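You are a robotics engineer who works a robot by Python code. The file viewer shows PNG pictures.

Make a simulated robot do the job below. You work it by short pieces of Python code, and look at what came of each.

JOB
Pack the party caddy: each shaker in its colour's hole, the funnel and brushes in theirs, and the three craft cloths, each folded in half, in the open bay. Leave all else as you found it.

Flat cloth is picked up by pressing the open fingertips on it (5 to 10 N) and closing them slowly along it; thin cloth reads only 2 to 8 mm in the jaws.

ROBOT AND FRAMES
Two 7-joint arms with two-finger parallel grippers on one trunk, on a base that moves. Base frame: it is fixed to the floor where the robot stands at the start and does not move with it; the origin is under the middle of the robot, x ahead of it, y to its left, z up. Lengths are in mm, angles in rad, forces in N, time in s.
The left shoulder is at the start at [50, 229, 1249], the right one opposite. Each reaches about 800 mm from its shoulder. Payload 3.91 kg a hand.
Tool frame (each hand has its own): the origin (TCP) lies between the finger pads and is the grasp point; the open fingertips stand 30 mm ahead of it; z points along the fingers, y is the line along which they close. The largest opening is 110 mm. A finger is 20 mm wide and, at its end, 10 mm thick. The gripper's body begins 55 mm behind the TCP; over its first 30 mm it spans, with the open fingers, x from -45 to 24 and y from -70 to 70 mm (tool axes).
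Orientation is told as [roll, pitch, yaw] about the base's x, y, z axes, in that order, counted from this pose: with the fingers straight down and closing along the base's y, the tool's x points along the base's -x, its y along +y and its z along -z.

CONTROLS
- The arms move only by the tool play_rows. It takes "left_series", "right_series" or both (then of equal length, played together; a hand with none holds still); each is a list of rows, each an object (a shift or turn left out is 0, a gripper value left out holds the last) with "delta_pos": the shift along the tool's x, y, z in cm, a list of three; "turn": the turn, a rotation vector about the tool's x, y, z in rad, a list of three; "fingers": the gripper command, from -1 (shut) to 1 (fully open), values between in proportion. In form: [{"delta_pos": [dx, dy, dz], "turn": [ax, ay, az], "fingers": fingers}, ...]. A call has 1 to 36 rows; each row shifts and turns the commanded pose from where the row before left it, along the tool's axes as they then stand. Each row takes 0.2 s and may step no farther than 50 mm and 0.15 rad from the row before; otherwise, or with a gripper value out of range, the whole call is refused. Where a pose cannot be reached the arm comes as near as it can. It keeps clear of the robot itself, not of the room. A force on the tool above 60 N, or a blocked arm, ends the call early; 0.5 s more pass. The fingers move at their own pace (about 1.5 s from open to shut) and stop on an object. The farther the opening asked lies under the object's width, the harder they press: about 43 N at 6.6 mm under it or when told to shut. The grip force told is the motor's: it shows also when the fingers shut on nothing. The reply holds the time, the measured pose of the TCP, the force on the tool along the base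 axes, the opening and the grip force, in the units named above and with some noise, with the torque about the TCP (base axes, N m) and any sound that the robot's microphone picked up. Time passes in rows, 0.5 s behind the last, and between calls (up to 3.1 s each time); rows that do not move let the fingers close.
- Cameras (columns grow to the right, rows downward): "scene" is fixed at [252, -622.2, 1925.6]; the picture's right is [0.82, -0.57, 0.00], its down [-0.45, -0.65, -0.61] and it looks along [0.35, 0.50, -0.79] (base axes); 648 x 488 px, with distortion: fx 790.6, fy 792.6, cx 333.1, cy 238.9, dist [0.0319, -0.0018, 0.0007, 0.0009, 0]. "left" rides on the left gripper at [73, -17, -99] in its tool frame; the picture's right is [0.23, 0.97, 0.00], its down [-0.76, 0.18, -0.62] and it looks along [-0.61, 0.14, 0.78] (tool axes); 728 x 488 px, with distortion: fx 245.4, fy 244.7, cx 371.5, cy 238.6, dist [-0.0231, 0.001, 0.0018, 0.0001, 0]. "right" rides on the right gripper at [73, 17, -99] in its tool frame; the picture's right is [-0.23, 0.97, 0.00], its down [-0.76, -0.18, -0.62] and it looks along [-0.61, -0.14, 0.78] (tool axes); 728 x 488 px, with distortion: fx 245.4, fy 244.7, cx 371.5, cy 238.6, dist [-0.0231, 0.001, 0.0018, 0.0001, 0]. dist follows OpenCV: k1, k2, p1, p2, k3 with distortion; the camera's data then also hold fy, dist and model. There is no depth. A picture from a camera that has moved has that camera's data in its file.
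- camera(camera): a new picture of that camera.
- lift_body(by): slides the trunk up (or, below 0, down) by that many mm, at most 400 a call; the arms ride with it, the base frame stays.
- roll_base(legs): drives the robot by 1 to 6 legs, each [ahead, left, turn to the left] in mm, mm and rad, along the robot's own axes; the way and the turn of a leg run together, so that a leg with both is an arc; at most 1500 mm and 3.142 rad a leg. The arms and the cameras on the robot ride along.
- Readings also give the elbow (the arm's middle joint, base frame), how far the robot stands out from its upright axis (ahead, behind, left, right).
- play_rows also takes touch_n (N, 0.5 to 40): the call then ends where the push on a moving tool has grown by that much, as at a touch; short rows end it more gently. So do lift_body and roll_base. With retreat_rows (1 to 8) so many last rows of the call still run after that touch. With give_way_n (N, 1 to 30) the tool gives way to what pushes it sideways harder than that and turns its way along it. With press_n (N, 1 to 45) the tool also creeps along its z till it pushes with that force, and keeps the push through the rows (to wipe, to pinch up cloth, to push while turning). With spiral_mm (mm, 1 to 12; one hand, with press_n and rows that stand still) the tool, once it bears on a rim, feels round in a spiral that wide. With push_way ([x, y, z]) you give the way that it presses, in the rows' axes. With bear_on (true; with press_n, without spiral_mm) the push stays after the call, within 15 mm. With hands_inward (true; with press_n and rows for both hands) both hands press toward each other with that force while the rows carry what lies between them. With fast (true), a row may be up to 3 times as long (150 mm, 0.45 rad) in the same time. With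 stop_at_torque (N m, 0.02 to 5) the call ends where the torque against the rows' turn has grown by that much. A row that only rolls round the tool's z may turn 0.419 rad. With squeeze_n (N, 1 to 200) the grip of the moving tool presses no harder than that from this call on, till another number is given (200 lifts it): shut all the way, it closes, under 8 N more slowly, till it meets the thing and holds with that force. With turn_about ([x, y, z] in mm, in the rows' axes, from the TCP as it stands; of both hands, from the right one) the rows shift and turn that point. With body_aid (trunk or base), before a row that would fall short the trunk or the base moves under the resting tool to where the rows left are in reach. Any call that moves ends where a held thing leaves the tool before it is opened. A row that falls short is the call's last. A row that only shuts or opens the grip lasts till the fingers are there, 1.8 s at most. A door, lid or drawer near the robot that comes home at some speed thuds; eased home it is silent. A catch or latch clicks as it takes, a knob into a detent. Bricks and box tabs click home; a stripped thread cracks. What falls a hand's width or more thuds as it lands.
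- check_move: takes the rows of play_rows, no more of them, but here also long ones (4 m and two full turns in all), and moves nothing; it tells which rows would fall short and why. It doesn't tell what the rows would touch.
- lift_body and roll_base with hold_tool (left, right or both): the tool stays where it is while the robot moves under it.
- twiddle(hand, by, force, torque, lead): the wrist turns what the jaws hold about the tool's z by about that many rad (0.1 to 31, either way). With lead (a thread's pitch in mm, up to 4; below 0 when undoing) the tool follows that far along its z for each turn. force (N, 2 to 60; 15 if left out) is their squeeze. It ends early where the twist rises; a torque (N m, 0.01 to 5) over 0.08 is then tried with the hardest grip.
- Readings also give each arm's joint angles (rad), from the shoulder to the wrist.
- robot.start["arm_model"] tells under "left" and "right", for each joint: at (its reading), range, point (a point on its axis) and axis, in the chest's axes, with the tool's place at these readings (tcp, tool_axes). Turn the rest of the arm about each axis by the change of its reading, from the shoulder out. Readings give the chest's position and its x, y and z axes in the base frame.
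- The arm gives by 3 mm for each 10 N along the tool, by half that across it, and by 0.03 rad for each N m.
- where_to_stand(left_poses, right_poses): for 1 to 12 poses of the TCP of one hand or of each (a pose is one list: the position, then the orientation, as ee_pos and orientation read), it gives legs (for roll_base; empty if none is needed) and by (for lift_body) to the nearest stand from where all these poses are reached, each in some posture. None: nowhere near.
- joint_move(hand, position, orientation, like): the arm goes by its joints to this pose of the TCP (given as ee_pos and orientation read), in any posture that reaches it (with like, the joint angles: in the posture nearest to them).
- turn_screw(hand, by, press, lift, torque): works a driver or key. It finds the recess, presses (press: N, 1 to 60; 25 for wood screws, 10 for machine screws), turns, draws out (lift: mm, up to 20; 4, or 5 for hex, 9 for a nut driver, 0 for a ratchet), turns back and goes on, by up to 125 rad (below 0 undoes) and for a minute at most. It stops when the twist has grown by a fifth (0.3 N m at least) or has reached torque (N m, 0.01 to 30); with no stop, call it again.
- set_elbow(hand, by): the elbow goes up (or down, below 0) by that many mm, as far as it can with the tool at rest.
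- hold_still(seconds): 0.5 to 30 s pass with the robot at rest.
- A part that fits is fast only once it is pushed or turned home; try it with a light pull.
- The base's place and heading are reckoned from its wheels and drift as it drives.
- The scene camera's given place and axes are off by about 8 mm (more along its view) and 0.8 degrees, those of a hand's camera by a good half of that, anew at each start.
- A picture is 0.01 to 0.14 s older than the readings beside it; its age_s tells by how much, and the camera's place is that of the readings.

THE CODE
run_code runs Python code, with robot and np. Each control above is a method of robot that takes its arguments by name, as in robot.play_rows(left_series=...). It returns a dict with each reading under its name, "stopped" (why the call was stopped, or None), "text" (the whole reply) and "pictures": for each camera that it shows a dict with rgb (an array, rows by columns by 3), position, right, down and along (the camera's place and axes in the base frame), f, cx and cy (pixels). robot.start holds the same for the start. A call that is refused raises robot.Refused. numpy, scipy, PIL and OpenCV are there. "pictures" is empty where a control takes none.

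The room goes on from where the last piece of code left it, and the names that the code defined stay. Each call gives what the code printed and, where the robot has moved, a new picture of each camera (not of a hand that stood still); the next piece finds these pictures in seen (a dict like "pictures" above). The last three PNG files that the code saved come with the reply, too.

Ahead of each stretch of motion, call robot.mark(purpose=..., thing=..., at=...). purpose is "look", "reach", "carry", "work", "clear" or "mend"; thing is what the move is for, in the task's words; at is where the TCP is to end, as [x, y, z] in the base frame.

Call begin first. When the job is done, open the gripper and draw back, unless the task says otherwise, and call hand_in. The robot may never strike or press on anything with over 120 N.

Request:
begin()

```text
The code runs in /workdir/runs/start0.
t: 0.0
left_ee_pos: [539.4, 154.5, 1042.9]
left_orientation: [0.0, -0.004, -0.007]
left_contact_force: [0.0, 0.0, 0.0]
left_wrist_torque: [0.0, 0.0, 0.0]
left_grip_width: 110.0
left_gripper_force: 0.0
left_joint angles: [1.929, 0.414, -2.211, 1.388, -1.129, 1.176, -2.37]
left_elbow: [326.0, 339.1, 1340.0]
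right_ee_pos: [365.2, -199.5, 1040.2]
right_orientation: [-0.004, 0.007, -0.007]
right_contact_force: [0.0, 0.0, 0.0]
right_wrist_torque: [0.0, 0.0, 0.0]
right_grip_width: 110.0
right_gripper_force: 0.1
right_joint angles: [1.264, 0.944, -1.288, 2.176, -1.696, 1.703, -1.936]
right_elbow: [240.1, -469.0, 1195.2]
trunk travel left (down, up): [-469.0, 34.0]
robot x, y, heading: [-0.2, 1.3, 0.001]
stands out: [590.0, 300.0, 410.0, 530.0]
chest position: [-0.0, 0.1, 1249.1]
chest axes: [[1.0, 0.0, 0.0], [0.0, 1.0, 0.0], [0.0, 0.0, 1.0]]
at 0 s; pictures: scene, right, left
```

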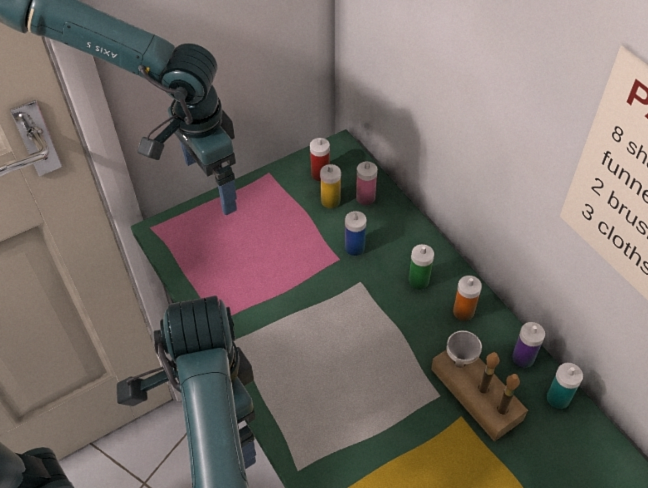

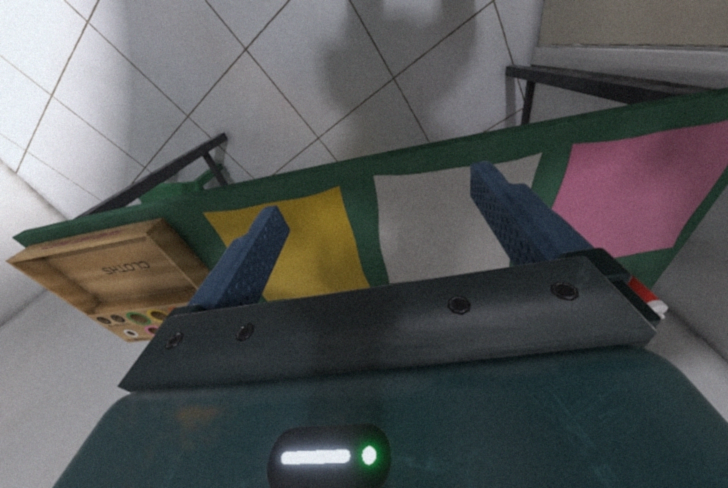

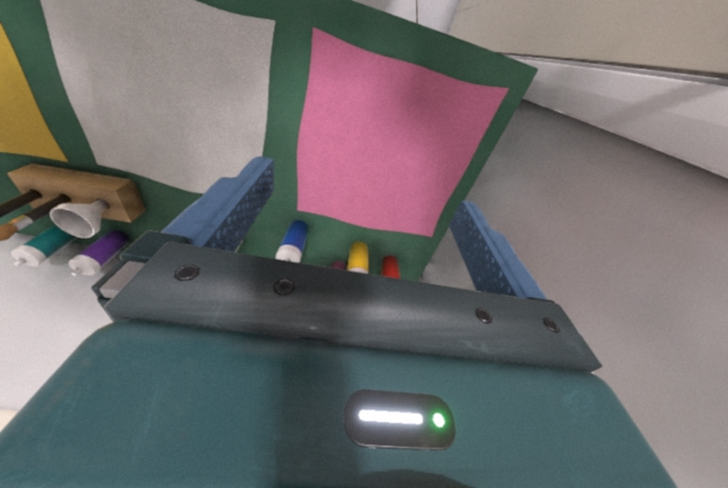

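```python
import json, cv2
from PIL import Image
s=robot.start
for k,v in s.items():
    if k=='pictures':
        for c,p in v.items():
            print(c,{kk:(vv if kk!='rgb' else vv.shape) for kk,vv in p.items()})
    else: print(k,v)
for c,p in s['pictures'].items():
    Image.fromarray(p['rgb']).resize((p['rgb'].shape[1]*2,p['rgb'].shape[0]*2),Image.LANCZOS).save(f'{c}0.png')
print([m for m in dir(robot) if not m.startswith('_')])
```

```text
stopped None
text t: 0.0
left_ee_pos: [539.4, 154.5, 1042.9]
left_orientation: [0.0, -0.004, -0.007]
left_contact_force: [0.0, 0.0, 0.0]
left_wrist_torque: [0.0, 0.0, 0.0]
left_grip_width: 110.0
left_gripper_force: 0.0
left_joint angles: [1.929, 0.414, -2.211, 1.388, -1.129, 1.176, -2.37]
left_elbow: [326.0, 339.1, 1340.0]
right_ee_pos: [365.2, -199.5, 1040.2]
right_orientation: [-0.004, 0.007, -0.007]
right_contact_force: [0.0, 0.0, 0.0]
right_wrist_torque: [0.0, 0.0, 0.0]
right_grip_width: 110.0
right_gripper_force: 0.1
right_joint angles: [1.264, 0.944, -1.288, 2.176, -1.696, 1.703, -1.936]
right_elbow: [240.1, -469.0, 1195.2]
trunk travel left (down, up): [-469.0, 34.0]
robot x, y, heading: [-0.2, 1.3, 0.001]
stands out: [590.0, 300.0, 410.0, 530.0]
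chest position: [-0.0, 0.1, 1249.1]
chest axes: [[1.0, 0.0, 0.0], [0.0, 1.0, 0.0], [0.0, 0.0, 1.0]]
t 0.0
left_ee_pos [539.4, 154.5, 1042.9]
left_orientation [0.0, -0.004, -0.007]
left_contact_force [0.0, 0.0, 0.0]
left_wrist_torque [0.0, 0.0, 0.0]
left_grip_width 110.0
left_gripper_force 0.0
left_joint angles [1.929, 0.414, -2.211, 1.388, -1.129, 1.176, -2.37]
left_elbow [326.0, 339.1, 1340.0]
right_ee_pos [365.2, -199.5, 1040.2]
right_orientation [-0.004, 0.007, -0.007]
right_contact_force [0.0, 0.0, 0.0]
right_wrist_torque [0.0, 0.0, 0.0]
right_grip_width 110.0
right_gripper_force 0.1
right_joint angles [1.264, 0.944, -1.288, 2.176, -1.696, 1.703, -1.936]
right_elbow [240.1, -469.0, 1195.2]
trunk travel left (down, up) [-469.0, 34.0]
robot x, y, heading [-0.2, 1.3, 0.001]
stands out [590.0, 300.0, 410.0, 530.0]
chest position [-0.0, 0.1, 1249.1]
chest axes [[1.0, 0.0, 0.0], [0.0, 1.0, 0.0], [0.0, 0.0, 1.0]]
scene {'position': array([ 252. , -622.2, 1925.6]), 'right': array([ 0.8218, -0.5697,  0.    ]), 'down': array([-0.4499, -0.6489, -0.6136]), 'along': array([ 0.3496,  0.5043, -0.7896]), 'f': 790.6, 'cx': 333.1, 'cy': 238.9, 'fy': 792.6, 'dist': array([ 0.0319, -0.0018,  0.0007,  0.0009,  0.    ]), 'model': 'radial', 'age_s': 0.045, 'rgb': (488, 648, 3)}
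right {'position': array([ 293.7, -180.7, 1139.7]), 'right': array([ 0.2342,  0.9722, -0.006 ]), 'down': array([ 0.7647, -0.1804,  0.6186]), 'along': array([ 0.6003, -0.1494, -0.7856]), 'f': 245.4, 'cx': 371.5, 'cy': 238.6, 'fy': 244.7, 'dist': array([-0.0231,  0.001 ,  0.0018,  0.0001,  0.    ]), 'model': 'radial', 'age_s': 0.045, 'rgb': (488, 728, 3)}
left {'position': array([ 466.9,  137.6, 1140.7]), 'right': array([-0.2202,  0.9755, -0.0011]), 'down': array([0.7613, 0.1726, 0.6249]), 'along': array([ 0.6098,  0.1368, -0.7807]), 'f': 245.4, 'cx': 371.5, 'cy': 238.6, 'fy': 244.7, 'dist': array([-0.0231,  0.001 ,  0.0018,  0.0001,  0.    ]), 'model': 'radial', 'age_s': 0.046, 'rgb': (488, 728, 3)}
arm_model {'left': {'at': [1.92824, 0.41294, -2.21186, 1.38701, -1.12888, 1.17705, -2.37051], 'range': [[-1.15192, 2.96706], [-0.40143, 2.56563], [-2.56563, 2.56563], [0.03491, 2.51327], [-2.86234, 2.86234], [-2.00713, 2.00713], [-3.00197, 3.00197]], 'point': [[50.0, 164.6, 0.0], [50.0, 229.0, 0.0], [129.8, 266.3, 29.8], [326.2, 338.7, 90.4], [404.5, 287.0, 61.7], [538.8, 154.8, -16.2], [539.0, 154.8, -71.2]], 'axis': [[0.0, -1.0, 0.0], [-0.3499, 0.0, 0.9368], [-0.858, -0.4013, -0.3205], [0.0556, 0.5478, -0.8347], [-0.6587, 0.6484, 0.3816], [0.702, 0.7122, 0.0018], [-0.0029, 0.0003, 1.0]], 'slides': [False, False, False, False, False, False, False], 'tcp': [539.4, 154.7, -206.2], 'tool_axes': [[-1.0, 0.0072, -0.0029], [0.0072, 1.0, -0.0003], [0.0029, -0.0003, -1.0]]}, 'right': {'at': [1.26344, 0.9451, -1.28788, 2.17677, -1.69559, 1.70344, -1.93557], 'range': [[-1.15192, 2.96706], [-0.40143, 2.56563], [-2.56563, 2.56563], [0.03491, 2.51327], [-2.86234, 2.86234], [-2.00713, 2.00713], [-3.00197, 3.00197]], 'point': [[50.0, -164.6, 0.0], [50.0, -229.0, 0.0], [101.9, -304.4, -16.5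], [239.6, -469.0, -54.3], [292.9, -387.2, -44.8], [366.5, -198.7, -19.1], [366.2, -199.0, -74.1]], 'axis': [[0.0, -1.0, 0.0], [-0.3025, 0.0, -0.9531], [0.5583, -0.8105, -0.1772], [0.0749, -0.1635, 0.9837], [0.3612, 0.9239, 0.126], [-0.9316, 0.3635, 0.0048], [-0.0068, -0.0042, -1.0]], 'slides': [False, False, False, False, False, False, False], 'tcp': [365.3, -199.5, -209.1], 'tool_axes': [[-1.0, 0.0072, 0.0068], [0.0072, 1.0, -0.0042], [-0.0068, -0.0042, -1.0]]}}
['Refused', 'start']
at 0 s; pictures: scene0.png, right0.png, left0.png
```

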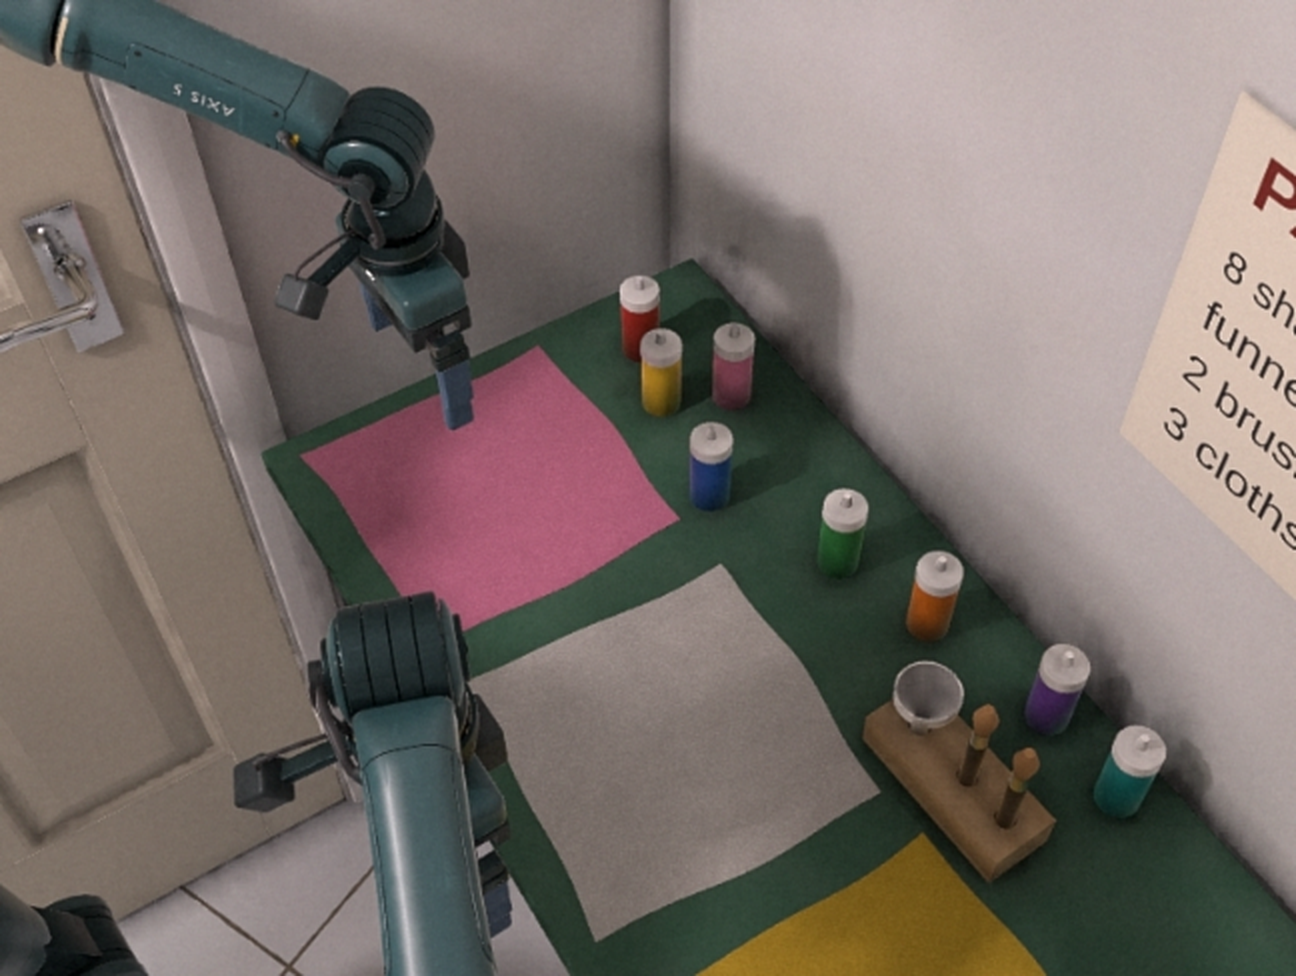

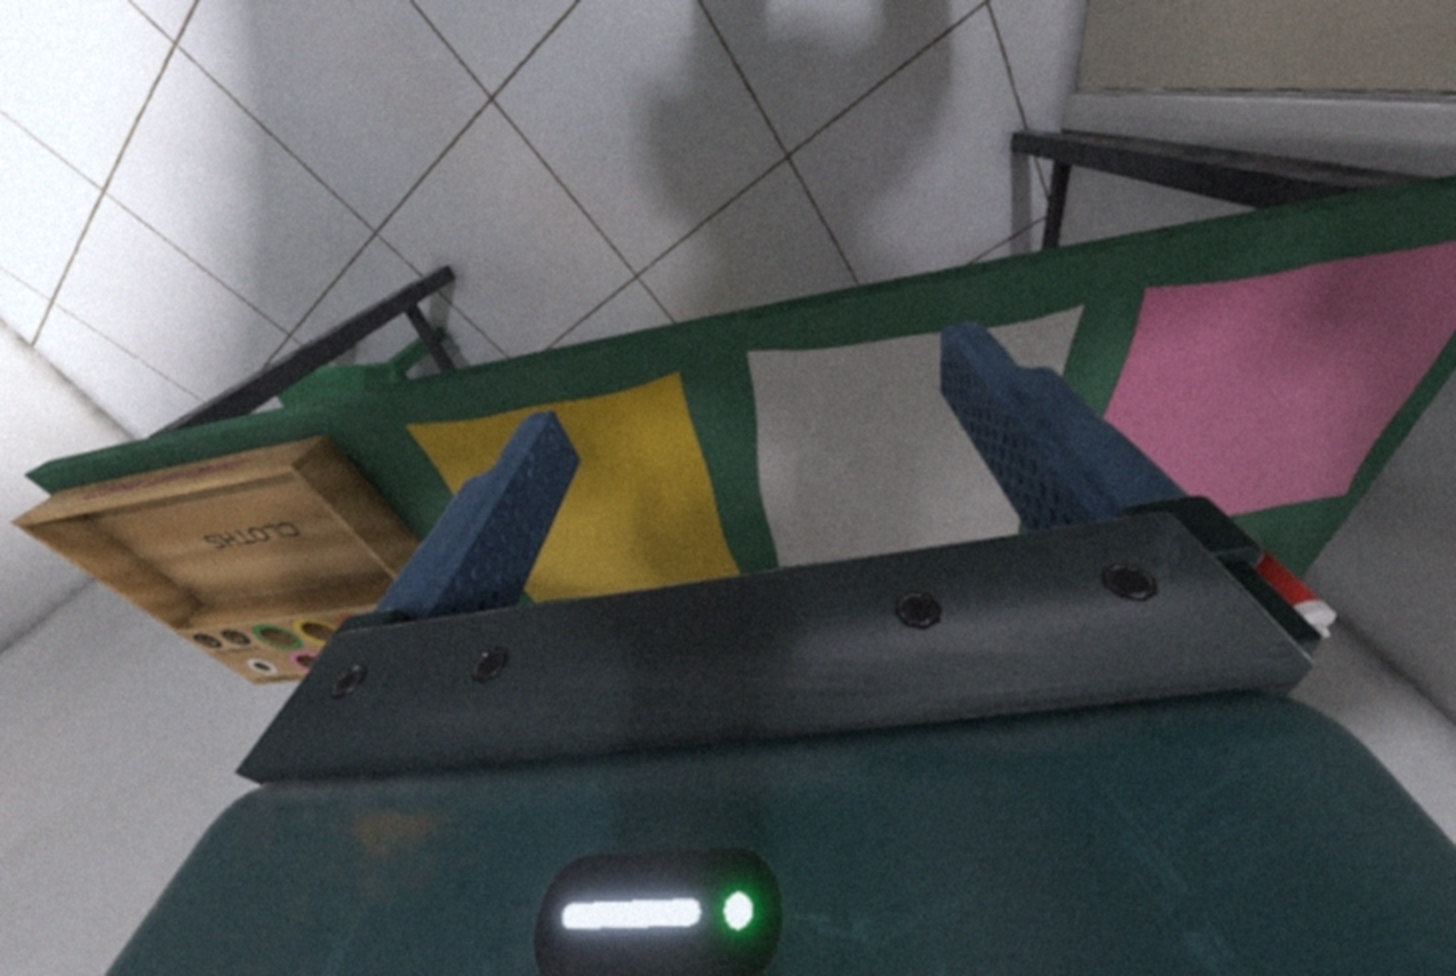

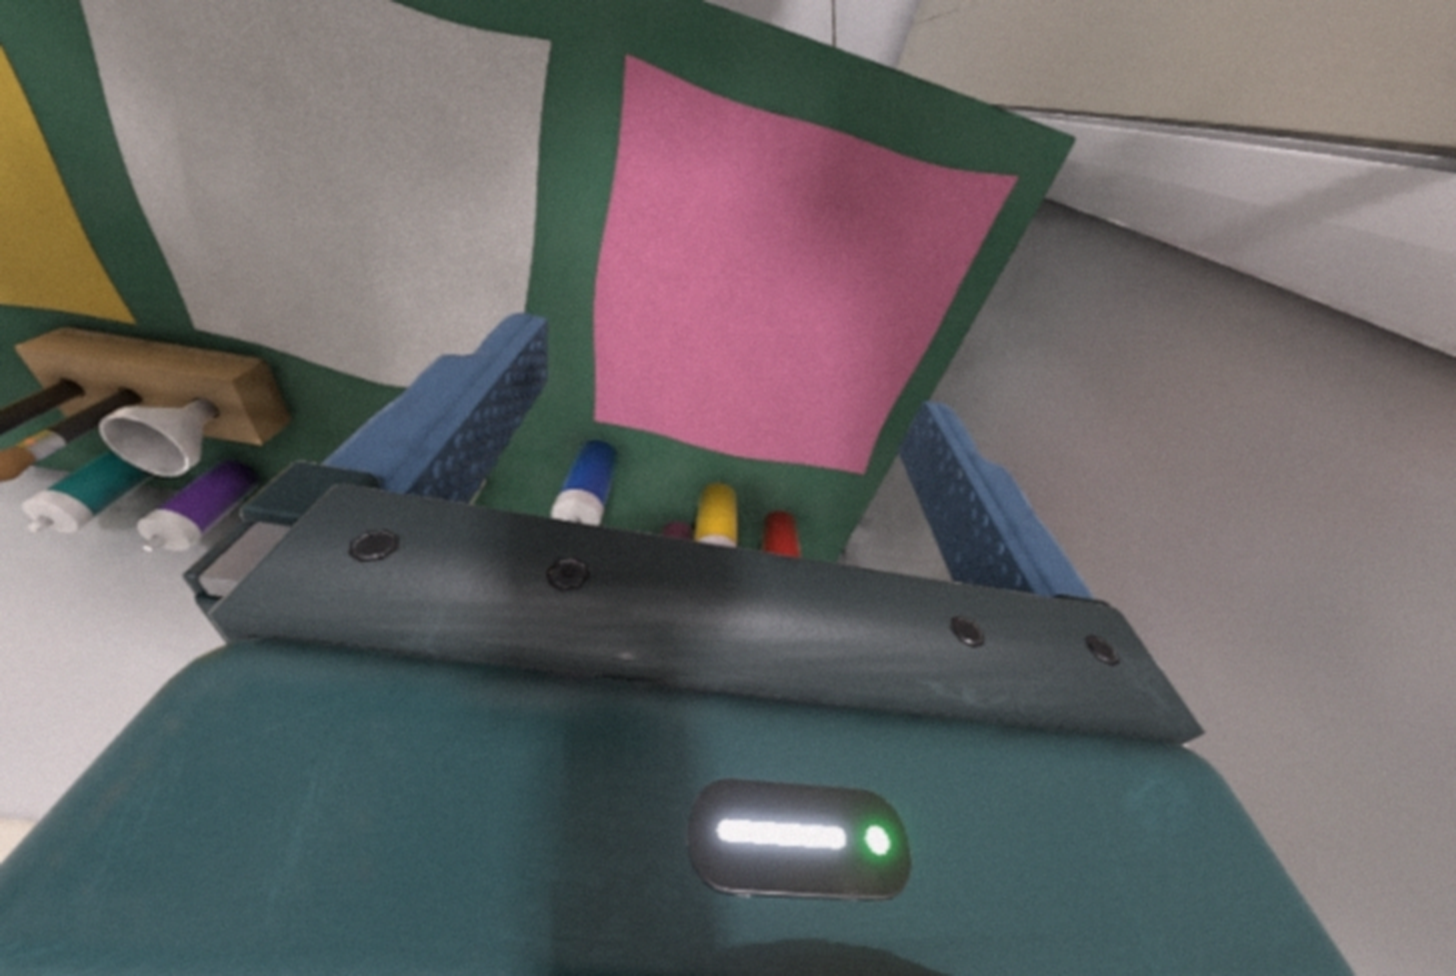

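```python
from scipy.spatial.transform import Rotation as Rot
np.set_printoptions(precision=1,suppress=True,linewidth=150)
def Kof(p): return np.array([[p['f'],0,p['cx']],[0,p.get('fy',p['f']),p['cy']],[0,0,1.]])
def Rof(p): return np.array([p['right'],p['down'],p['along']],float)
def ray(p,u,v):
    x=cv2.undistortPoints(np.array([[[u,v]]],float),Kof(p),np.array(p['dist'],float))[0,0]
    d=Rof(p).T@np.array([x[0],x[1],1.]); return np.array(p['position'],float),d/np.linalg.norm(d)
def onz(p,u,v,z):
    o,d=ray(p,u,v); return o+d*(z-o[2])/d[2]
def proj(p,X):
    X=np.atleast_2d(np.array(X,float)); Xc=(X-p['position'])@Rof(p).T
    r,_=cv2.projectPoints(Xc,np.zeros(3),np.zeros(3),Kof(p),np.array(p['dist'],float)); return r[:,0,:]
def tri(obs):
    A=np.zeros((3,3));b=np.zeros(3);rs=[]
    for p,u,v in obs:
        o,d=ray(p,u,v);M=np.eye(3)-np.outer(d,d);A+=M;b+=M@o;rs.append((o,M))
    X=np.linalg.solve(A,b); return X,np.array([np.linalg.norm(M@(X-o)) for o,M in rs])
P0=s['pictures'];S,L,R=P0['scene'],P0['left'],P0['right']
h=lambda p,u,v:(p,(u-.5)/2,(v-.5)/2)
T={'pink far-left':[h(S,540,346),h(L,865,472),h(R,1346,493)],
'pink near-left':[h(S,301,455),h(L,1018,177)],
'pink far-right':[h(S,679,519),h(L,596,420)],
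'pink near-right':[h(L,626,56),h(R,1146,288)],
'white near-left':[h(L,550,41),h(R,1084,305)],
'white far-right':[h(S,880,793),h(L,193,327)],
'white near-right':[h(S,596,941),h(R,748,351)],
'yellow far-left':[h(S,922,833),h(L,135,322)],
'table near-left':[h(S,263,455),h(L,1075,138)],
'teal tip':[h(S,1144,735),h(L,33,527)],
'purple tip':[h(S,1069,654),h(L,148,548)],
'red tip':[h(S,641,283),h(R,1326,634)],
}
for k,o in T.items(): print(k,*tri(o))
```

```text
pink far-left [740.6 327.  765. ] [15.5 12.8 12.1]
pink near-left [476.1 280.7 841.7] [9.1 9.1]
pink far-right [733.   62.9 772.7] [11.7 11.7]
pink near-right [463.5  70.4 785.3] [1.4 1.4]
white near-left [466.1  28.9 785.7] [1. 1.]
white far-right [ 706.4 -249.7  782.1] [10.6 10.6]
white near-right [ 464.5 -215.2  757.6] [7.9 7.9]
yellow far-left [ 711.4 -294.3  782.1] [10.7 10.7]
table near-left [451.2 298.8 842.9] [7.1 7.1]
teal tip [ 858.1 -357.4  878.2] [10.5 10.5]
purple tip [ 863.5 -274.7  877.1] [9.3 9.3]
red tip [835.5 276.6 857.2] [9.7 9.7]
at 0 s; pictures: none, as the robot has not moved
```

```python
def ortho(p,z,xr=(380,980),yr=(-1100,420),res=1.0,grid=100):
    xs=np.arange(xr[1],xr[0],-res); ys=np.arange(yr[1],yr[0],-res)
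    X,Y=np.meshgrid(xs,ys,indexing='ij')
    pts=np.stack([X.ravel(),Y.ravel(),np.full(X.size,z)],1)
    Xc=(pts-p['position'])@Rof(p).T
    zz=np.maximum(Xc[:,2],1e-3); x=Xc[:,0]/zz;y=Xc[:,1]/zz;r2=x*x+y*y
    k1,k2,p1,p2,k3=p['dist']; f=1+k1*r2+k2*r2*r2
    xd=x*f+2*p1*x*y+p2*(r2+2*x*x); yd=y*f+p1*(r2+2*y*y)+2*p2*x*y
    u=p['f']*xd+p['cx']; v=p.get('fy',p['f'])*yd+p['cy']
    bad=(Xc[:,2]<=1)|(r2>6); u[bad]=-10
    im=cv2.remap(np.ascontiguousarray(p['rgb']),u.reshape(X.shape).astype(np.float32),v.reshape(X.shape).astype(np.float32),cv2.INTER_CUBIC)
    if grid:
        ov=im.copy()
        for gx in np.arange(np.ceil(xr[0]/grid)*grid,xr[1],grid):
            r=int(round((xr[1]-gx)/res)); cv2.line(ov,(0,r),(im.shape[1],r),(255,255,255),1); cv2.putText(im,str(int(gx)),(2,r-2),0,0.45,(255,255,0),1); cv2.putText(ov,str(int(gx)),(2,r-2),0,0.45,(255,255,0),1)
        for gy in np.arange(np.ceil(yr[0]/grid)*grid,yr[1],grid):
            c=int(round((yr[1]-gy)/res)); cv2.line(ov,(c,0),(c,im.shape[0]),(255,255,255),1); cv2.putText(im,str(int(gy)),(c+2,12),0,0.45,(255,255,0),1); cv2.putText(ov,str(int(gy)),(c+2,12),0,0.45,(255,255,0),1)
        im=cv2.addWeighted(im,0.65,ov,0.35,0)
    return im
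def save(im,n): Image.fromarray(im).save(n)
def crop(p,u0,v0,u1,v1,k=4):
    return np.array(Image.fromarray(p['rgb'][v0:v1,u0:u1]).resize(((u1-u0)*k,(v1-v0)*k),Image.BICUBIC))
save(ortho(S,785),'oS.png');save(ortho(R,785),'oR.png');save(ortho(L,785),'oL.png')
```

```text
at 0 s; pictures: oS.png, oR.png, oL.png
```

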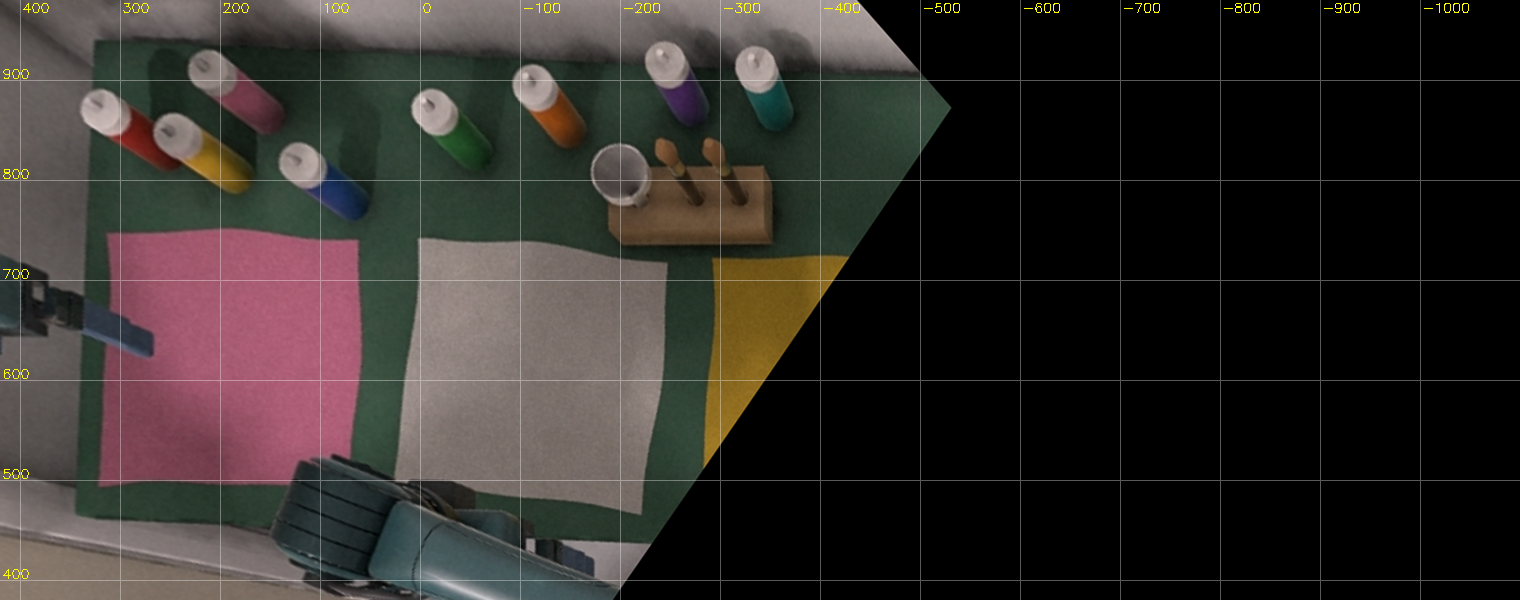

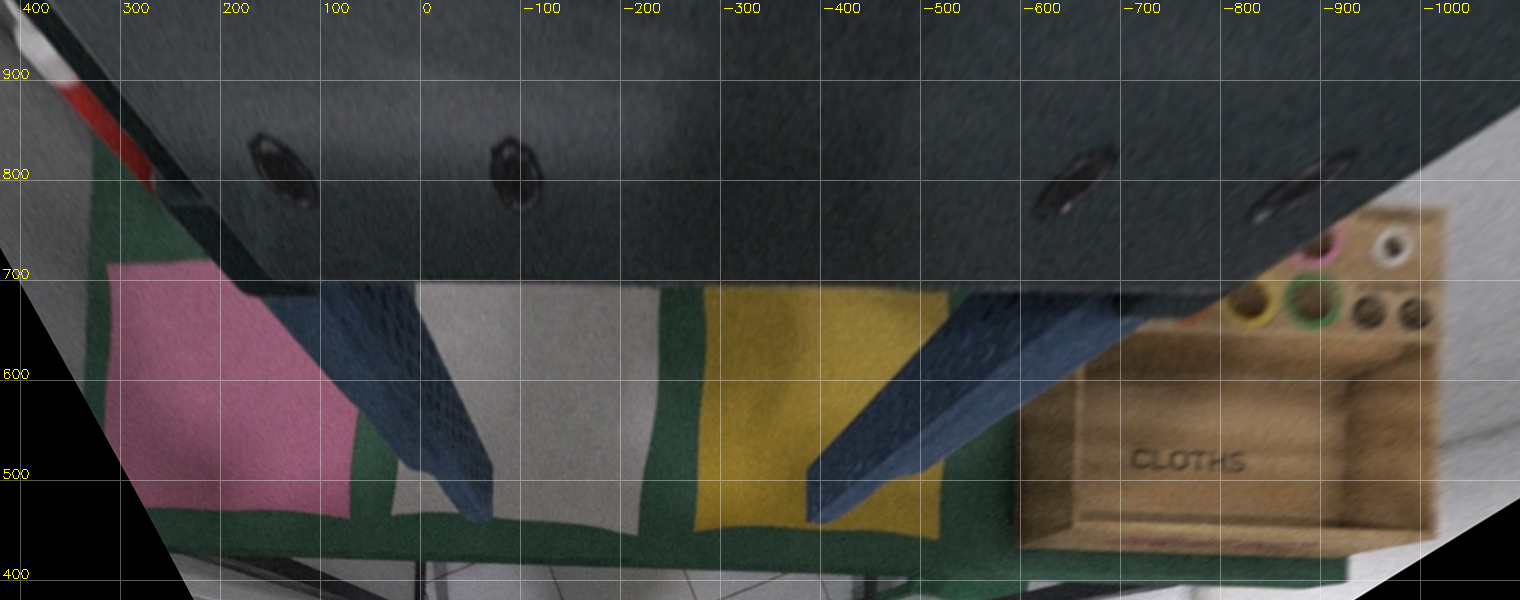

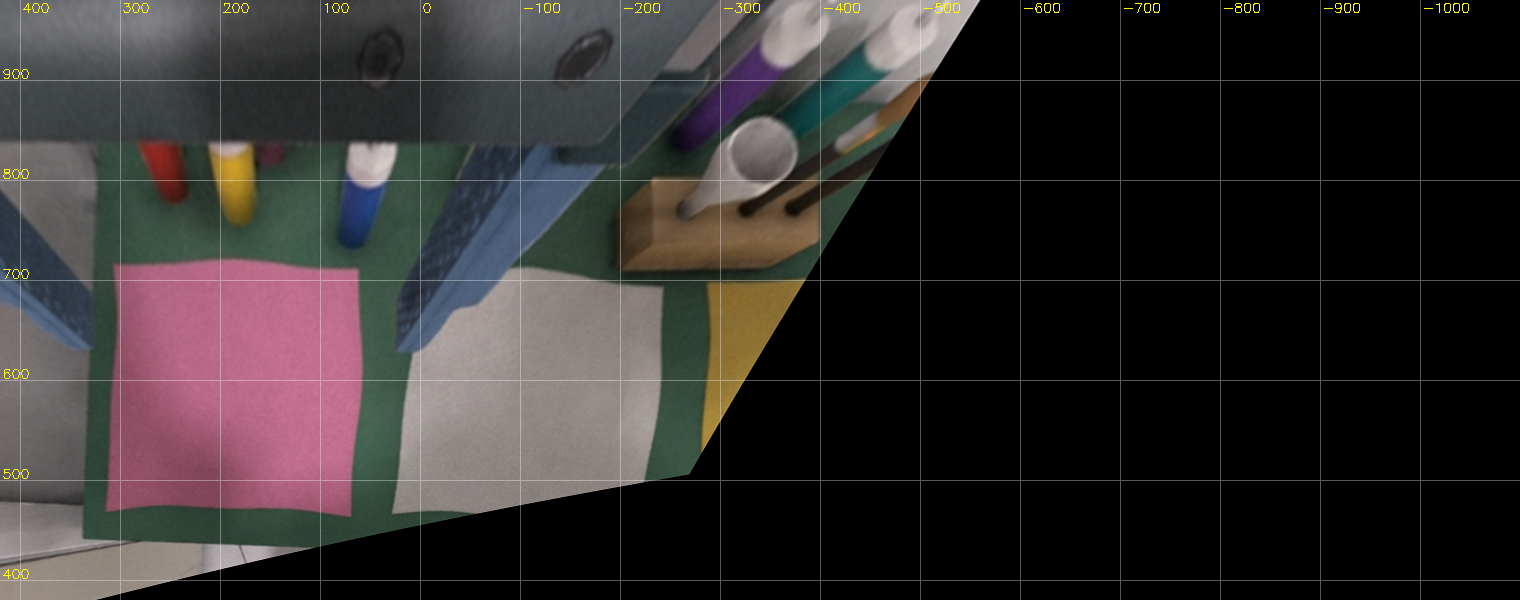

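```python
for n,(u,v) in {'foot R':(447,272),'foot L':(1018,145),'bar R a':(412,312),'bar R b':(450,370),'barL a':(1060,170),'barL b':(1050,248),'can spout':(440,335),'can':(340,370),'door floor':(1065,110),'door floor2':(1085,10),'wall R floor':(30,340)}.items():
    print(n,onz(R,u/2,v/2,0),onz(R,u/2,v/2,150))
for pose in ([845,-265,870,0,0,0],[900,-265,870,0,0,0],[1100,-265,870,0,0,0],[845,-265,870,0,-0.6,0]):
    r=robot.where_to_stand(right_poses=[pose]); print(pose,r['text'])
save(crop(R,0,180,260,360,5),'c1.png')
save(crop(S,400,240,600,450,5),'c2.png')
```

```text
foot R [ 436.5 -908.     0. ] [ 417.7 -812.3  150. ]
foot L [483.8 316.7   0. ] [458.7 251.3 150. ]
bar R a [  496.9 -1043.8     0. ] [ 470.2 -930.2  150. ]
bar R b [  652.2 -1043.3     0. ] [ 605.  -929.7  150. ]
barL a [546.4 402.9   0. ] [513.2 326.1 150. ]
barL b [697.6 402.    0. ] [644.5 325.3 150. ]
can spout [  563.6 -1012.4     0. ] [ 528.1 -902.9  150. ]
can [  582.5 -1323.3     0. ] [  544.5 -1172.9   150. ]
door floor [444.4 398.9   0. ] [424.6 322.6 150. ]
door floor2 [301.9 413.7   0. ] [300.8 335.4 150. ]
wall R floor [  307.7 -2058.1     0. ] [  305.9 -1811.    150. ]
[845, -265, 870, 0, 0, 0] legs: [[300.0, 0.0, 0.0]]
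by: -200.0
[900, -265, 870, 0, 0, 0] legs: [[225.0, -75.0, 0.0], [0.0, 0.0, 0.524]]
by: -200.0
[1100, -265, 870, 0, 0, 0] legs: None
by: None
[845, -265, 870, 0, -0.6, 0] legs: [[225.0, 0.0, 0.0]]
by: -100.0
at 0 s; pictures: scene, c1.png, c2.png
```

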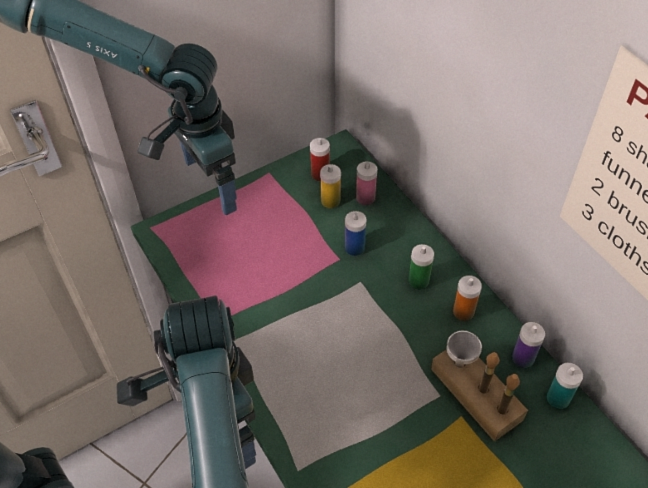

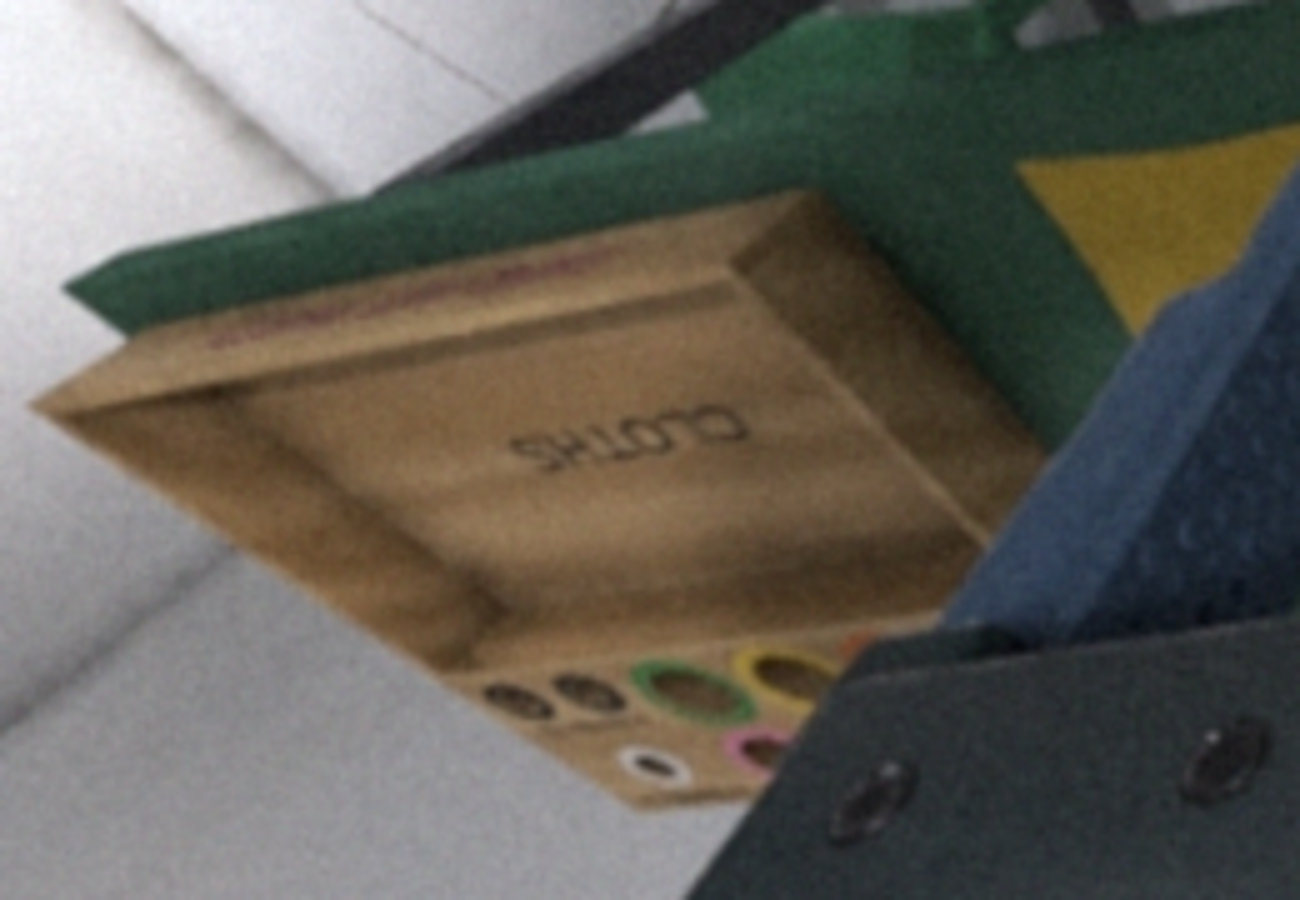

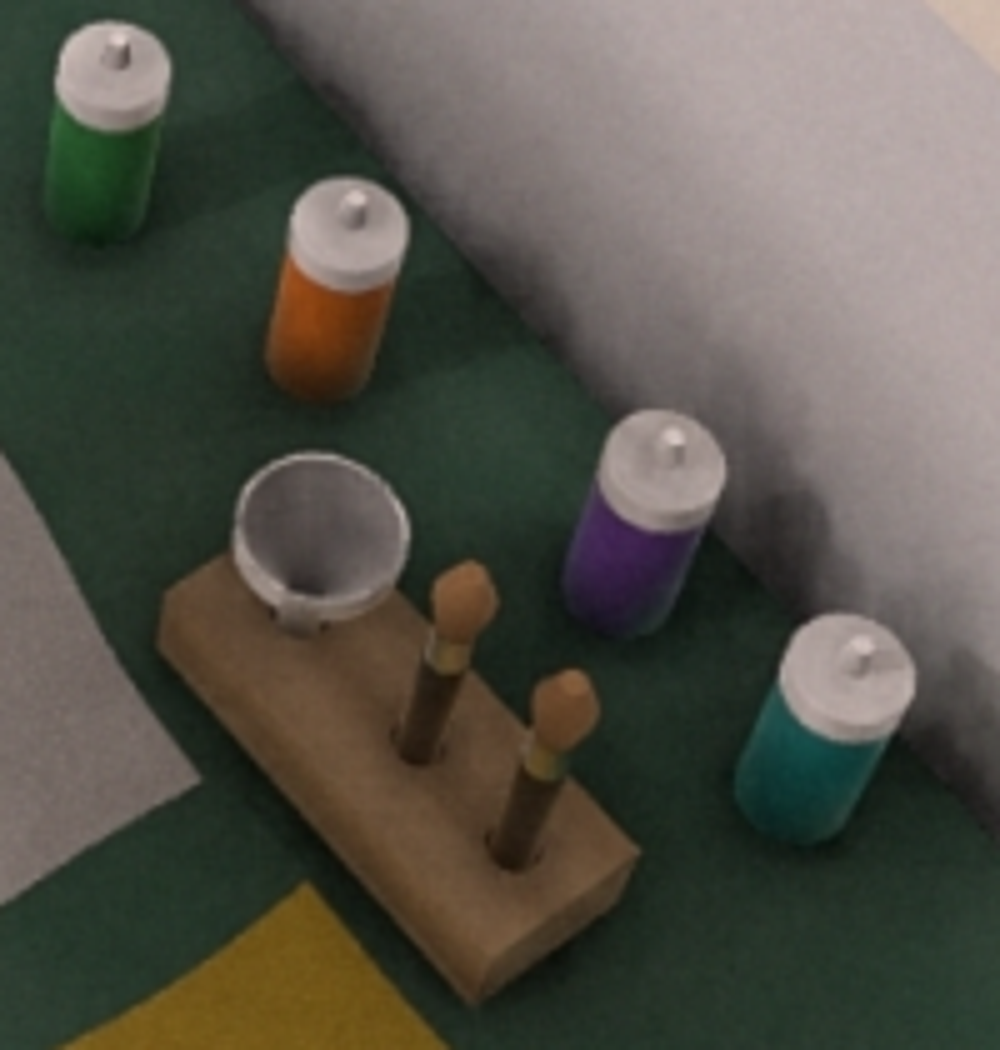

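```python
from scipy.optimize import least_squares
def onplane(p,u,v,ax,val):
    o,d=ray(p,u,v); return o+d*(val-o[ax])/d[ax]
def adj(p,w,t):
    q=dict(p); Rm=Rot.from_rotvec(w).as_matrix()
    for k in('right','down','along'): q[k]=Rm@np.array(p[k],float)
    q['position']=np.array(p['position'],float)+t; return q
# bundle: scene cam vs hand cams, cloth corners on one plane
names=[k for k in T]
planar=[k for k in names if 'tip' not in k]
X0={k:(onz(*T[k][-1],785) if k in planar else tri(T[k])[0]) for k in names}
def unpack(x):
    cams={id(S):adj(S,x[0:3],x[3:6]),id(L):adj(L,x[6:9],x[9:12]),id(R):adj(R,x[12:15],x[15:18])}
    return cams,x[18],x[19:].reshape(-1,3)
def res(x):
    cams,zt,X=unpack(x); r=[x[0:3]/0.008,x[3:6]/6,x[6:9]/0.005,x[9:12]/3.5,x[12:15]/0.005,x[15:18]/3.5]
    for k,Xk in zip(names,X):
        for p,u,v in T[k]: r.append((proj(cams[id(p)],Xk)[0]-[u,v])/0.7)
        if k in planar: r.append([(Xk[2]-zt)/1.0])
    return np.concatenate(r)
sol=least_squares(res,np.r_[np.zeros(18),785,np.concatenate([X0[k] for k in names])])
cams,zt,X=unpack(sol.x); print(np.round(sol.x[:19],3).tolist(),sol.cost)
for k,Xk in zip(names,X): print(k,Xk)
S1,L1,R1=cams[id(S)],cams[id(L)],cams[id(R)]
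print('table far-left',onz(S1,693/2,260/2,zt),'far edge',onz(S1,1290/2,920/2,zt))
for xw in (915,925,940): print('wall corner',onplane(S1,669/2,200/2,0,xw))
print('door floor L',onz(L1,915/2,3/2,0),onz(L1,898/2,65/2,0),'S',onz(S1,340/2,800/2,0),onz(S1,130/2,915/2,0))
for yy in (395,345): print('handle',onplane(S1,70/2,270/2,1,yy),onplane(S1,90/2,300/2,1,yy),onplane(S1,0,340/2,1,yy))
print('frame',onplane(S1,90/2,90/2,1,380),onplane(S1,190/2,115/2,1,390))
c=lambda u,v:((u+.5)/5-.5,180+(v+.5)/5-.5)
print('caddy bottom near-left',onz(R1,*c(808,190),zt),'near-right',onz(R1,*c(128,337),zt))
for zz in (835,840,845,850): print(zz,'top nl',onz(R1,*c(730,265),zz),'top nr',onz(R1,*c(30,407),zz),'fr',onz(R1,*c(632,808),zz),'div r',onz(R1,*c(440,675),zz))
for x in (780,800,820,840,860,880,900):
    print(x,robot.where_to_stand(right_poses=[[x,-229,870,0,0,0]],left_poses=[[x,229,870,0,0,0]])['text'].replace('\n',' '))
print(robot.check_move(right_series=[{'delta_pos':[-20,0,10],'turn':[0,0,1.5]}]))
```

```text
[0.001, 0.009, 0.01, -5.268, -0.693, -2.996, 0.005, -0.001, 0.002, 0.83, 1.415, 1.921, -0.001, 0.002, -0.005, 0.963, -1.179, -0.902, 780.245] 7.330065075365317
pink far-left [721.1 314.8 779.9]
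pink near-left [469.6 322.  780.4]
pink far-right [716.4  66.  780.2]
pink near-right [465.8  71.6 780.1]
white near-left [468.4  29.4 780.2]
white far-right [ 696.4 -244.1  780.6]
white near-right [ 446.7 -218.4  780.3]
yellow far-left [ 701.7 -288.5  780.4]
table near-left [441.8 344.5 780.1]
teal tip [ 846.8 -348.9  877.1]
purple tip [ 850.6 -266.3  877.1]
red tip [799.2 250.  876.8]
table far-left [912.1 325.6 780.2] far edge [ 882.7 -494.6  780.2]
wall corner [915.  372.9 824.5]
wall corner [925.  387.8 808.1]
wall corner [940.  410.1 783.4]
door floor L [280.3 401.3   0. ] [365.4 406.6   0. ] S [406.3 410.5   0. ] [116.2 419.1   0. ]
handle [ 354.2  395.  1024.5] [359.3 395.  987.5] [283.6 395.  986.1]
handle [ 349.   345.  1068.7] [ 353.8  345.  1033.4] [ 281.8  345.  1032.1]
frame [ 415.2  380.  1184.5] [ 481.2  390.  1124.2]
caddy bottom near-left [ 432.9 -604.3  780.2] near-right [ 422.3 -938.2  780.2]
835 top nl [ 429.5 -586.3  835. ] top nr [ 418.5 -898.8  835. ] fr [ 696.1 -906.9  835. ] div r [ 585.1 -898.6  835. ]
840 top nl [ 427.3 -579.7  840. ] top nr [ 416.5 -887.   840. ] fr [ 689.5 -894.9  840. ] div r [ 580.3 -886.8  840. ]
845 top nl [ 425.1 -573.   845. ] top nr [ 414.5 -875.2  845. ] fr [ 682.9 -883.   845. ] div r [ 575.5 -875.   845. ]
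850 top nl [ 422.9 -566.4  850. ] top nr [ 412.4 -863.4  850. ] fr [ 676.3 -871.1  850. ] div r [ 570.7 -863.2  850. ]
780 legs: [[300.0, 0.0, 0.0]] by: -100.0
800 legs: [[300.0, 0.0, 0.0]] by: -100.0
820 legs: [[300.0, 0.0, 0.0]] by: -100.0
840 legs: [[300.0, 0.0, 0.0]] by: -200.0
860 legs: [[300.0, 0.0, 0.0]] by: -200.0
880 legs: [[300.0, 0.0, 0.0]] by: -200.0
900 legs: [[300.0, 0.0, 0.0]] by: -200.0
{'stopped': None, 'text': 'every row is in reach', 'every row is in reach': '', 'pictures': {}}
at 0 s; pictures: scene
```

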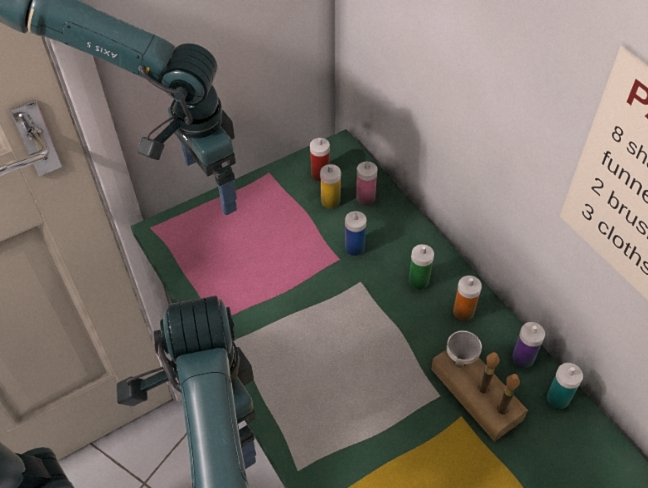

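```python
for pose in ([400,-1500,870,0,0,0],[-900,-229,870,0,0,0],[960,-229,870,0,0,0],[960,-700,870,0,0,0],[1000,-229,870,0,0,0],[1040,-229,870,0,0,0]):
    print(pose,robot.where_to_stand(right_poses=[pose])['text'].replace('\n',' '))
for pose in ([50,900,900,0,0,0],[50,1100,900,0,0,0]):
    print(pose,robot.where_to_stand(left_poses=[pose])['text'].replace('\n',' '))
for x in (920,940,960,1000):
    print(x,robot.where_to_stand(right_poses=[[x,-529,870,0,0,0]],left_poses=[[x,-71,870,0,0,0]])['text'].replace('\n',' '))
R0=np.diag([-1.,1,-1])
def ori2R(o): return Rot.from_euler('xyz',o).as_matrix()@R0
def R2ori(Rm): return Rot.from_matrix(Rm@R0.T).as_euler('xyz')
AM=s['arm_model']
def fk(hand,q):
    m=AM[hand]; Rm=np.eye(3);t=np.zeros(3);pts=[]
    for i in range(7):
        a=np.array(m['axis'][i]);a=a/np.linalg.norm(a);p=np.array(m['point'][i])
        pts.append(Rm@p+t)
        Ri=Rot.from_rotvec(a*(q[i]-m['at'][i])).as_matrix()
        t=t+Rm@(p-Ri@p);Rm=Rm@Ri
    return Rm@np.array(m['tcp'])+t,Rm@np.array(m['tool_axes']).T,np.array(pts)
def ik(hand,pos,Rm,q0,base=(0,0,0),cz=1249.1,w=0.02):
    Rb=Rot.from_euler('z',base[2]).as_matrix();c=np.array([base[0],base[1],cz])
    pl=Rb.T@(np.array(pos,float)-c);Rl=Rb.T@Rm;rg=np.array(AM[hand]['range'])
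    def f(q):
        p,Rr,_=fk(hand,q); return np.r_[(p-pl)/100,Rot.from_matrix(Rr@Rl.T).as_rotvec()*2,(q-q0)*w]
    r=least_squares(f,np.clip(q0,rg[:,0]+.01,rg[:,1]-.01),bounds=(rg[:,0]+.005,rg[:,1]-.005))
    p,Rr,pts=fk(hand,r.x); return r.x,np.linalg.norm(p-pl),pts@Rb.T+c
np.set_printoptions(precision=2)
ql=np.array(s['left_joint angles']);qr=np.array(s['right_joint angles'])
for base,cz in (((150,-410,0),1249),((180,-410,0),1200),((150,-410,0),1150)):
    for hand,q,y,yaw in (('left',ql,-300,1.57),('right',qr,-516,-1.57)):
        qq,e,pts=ik(hand,[575,y,810],ori2R([0,0,yaw]),q,base,cz);print(base,cz,hand,qq,round(e,1),pts[3])
```

```text
[400, -1500, 870, 0, 0, 0] legs: [[75.0, -900.0, 0.0]] by: -100.0
[-900, -229, 870, 0, 0, 0] legs: [[-525.0, 0.0, 0.0]] by: 0.0
[960, -229, 870, 0, 0, 0] legs: [[225.0, -225.0, 0.0], [0.0, 0.0, 1.571]] by: -200.0
[960, -700, 870, 0, 0, 0] legs: [[225.0, -525.0, 0.0], [0.0, 0.0, 0.524]] by: -200.0
[1000, -229, 870, 0, 0, 0] legs: [[225.0, -225.0, 0.0], [0.0, 0.0, 1.571]] by: -200.0
[1040, -229, 870, 0, 0, 0] legs: None by: None
[50, 900, 900, 0, 0, 0] legs: [[225.0, 900.0, 0.0]] by: 0.0
[50, 1100, 900, 0, 0, 0] legs: [[225.0, 900.0, 0.0]] by: 0.0
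920 legs: [[300.0, -300.0, 0.0]] by: -200.0
940 legs: None by: None
960 legs: None by: None
1000 legs: None by: None
(150, -410, 0) 1249 left [ 1.49  0.31 -2.32  1.54 -1.65  0.8  -0.28] 0.0 [ 497.32  -99.75 1210.36]
(150, -410, 0) 1249 right [ 0.8   0.46 -1.31  1.54 -2.25  1.43 -0.55] 0.0 [ 408.38 -760.55 1053.29]
(180, -410, 0) 1200 left [ 1.55  0.43 -2.22  1.78 -1.75  0.94 -0.16] 0.0 [ 518.22  -66.73 1180.98]
(180, -410, 0) 1200 right [ 0.81  0.54 -1.28  1.77 -2.22  1.56 -0.43] 0.0 [ 434.72 -781.52 1014.86]
(150, -410, 0) 1150 left [ 1.91  0.19 -2.56  1.75 -1.26  0.64 -0.35] 0.1 [ 494.43 -132.55 1236.33]
(150, -410, 0) 1150 right [ 0.95  0.53 -1.27  1.75 -2.09  1.62 -0.45] 0.0 [ 429.41 -779.01  994.22]
at 0 s; pictures: scene
```

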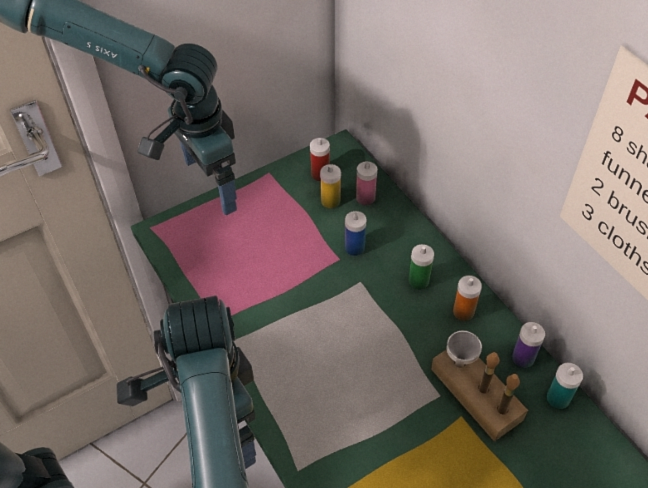

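```python
last=dict(s)
def upd(r):
    global last
    for k,v in r.items():
        if k not in('pictures','text'): last[k]=v
    return r
def show(r,keys=None):
    for l in r['text'].split('\n'):
        if not any(l.startswith(k) for k in('chest axes','trunk travel','left_wrist','right_wrist')): print(l)
robot.mark(purpose='reach',thing='yellow craft cloth',at=[575,-300,810])
r=upd(robot.roll_base(legs=[[180,-560,0]])); show(r)
```

```text
t: 5.6
left_ee_pos: [717.7, -406.5, 1042.9]
left_orientation: [0.0, -0.003, 0.005]
left_contact_force: [-0.1, 0.0, 0.0]
left_grip_width: 110.0
left_gripper_force: 0.1
left_joint angles: [1.929, 0.414, -2.211, 1.388, -1.129, 1.176, -2.37]
left_elbow: [501.9, -225.0, 1340.1]
right_ee_pos: [547.8, -762.9, 1040.1]
right_orientation: [-0.005, 0.007, 0.005]
right_contact_force: [0.0, 0.1, -0.1]
right_grip_width: 110.0
right_gripper_force: 0.0
right_joint angles: [1.264, 0.946, -1.288, 2.176, -1.696, 1.703, -1.936]
right_elbow: [424.9, -1034.0, 1195.1]
robot x, y, heading: [182.6, -573.3, 0.012]
stands out: [590.0, 300.0, 410.0, 530.0]
chest position: [180.1, -567.5, 1249.3]
at 6 s; pictures: scene, right, left
```

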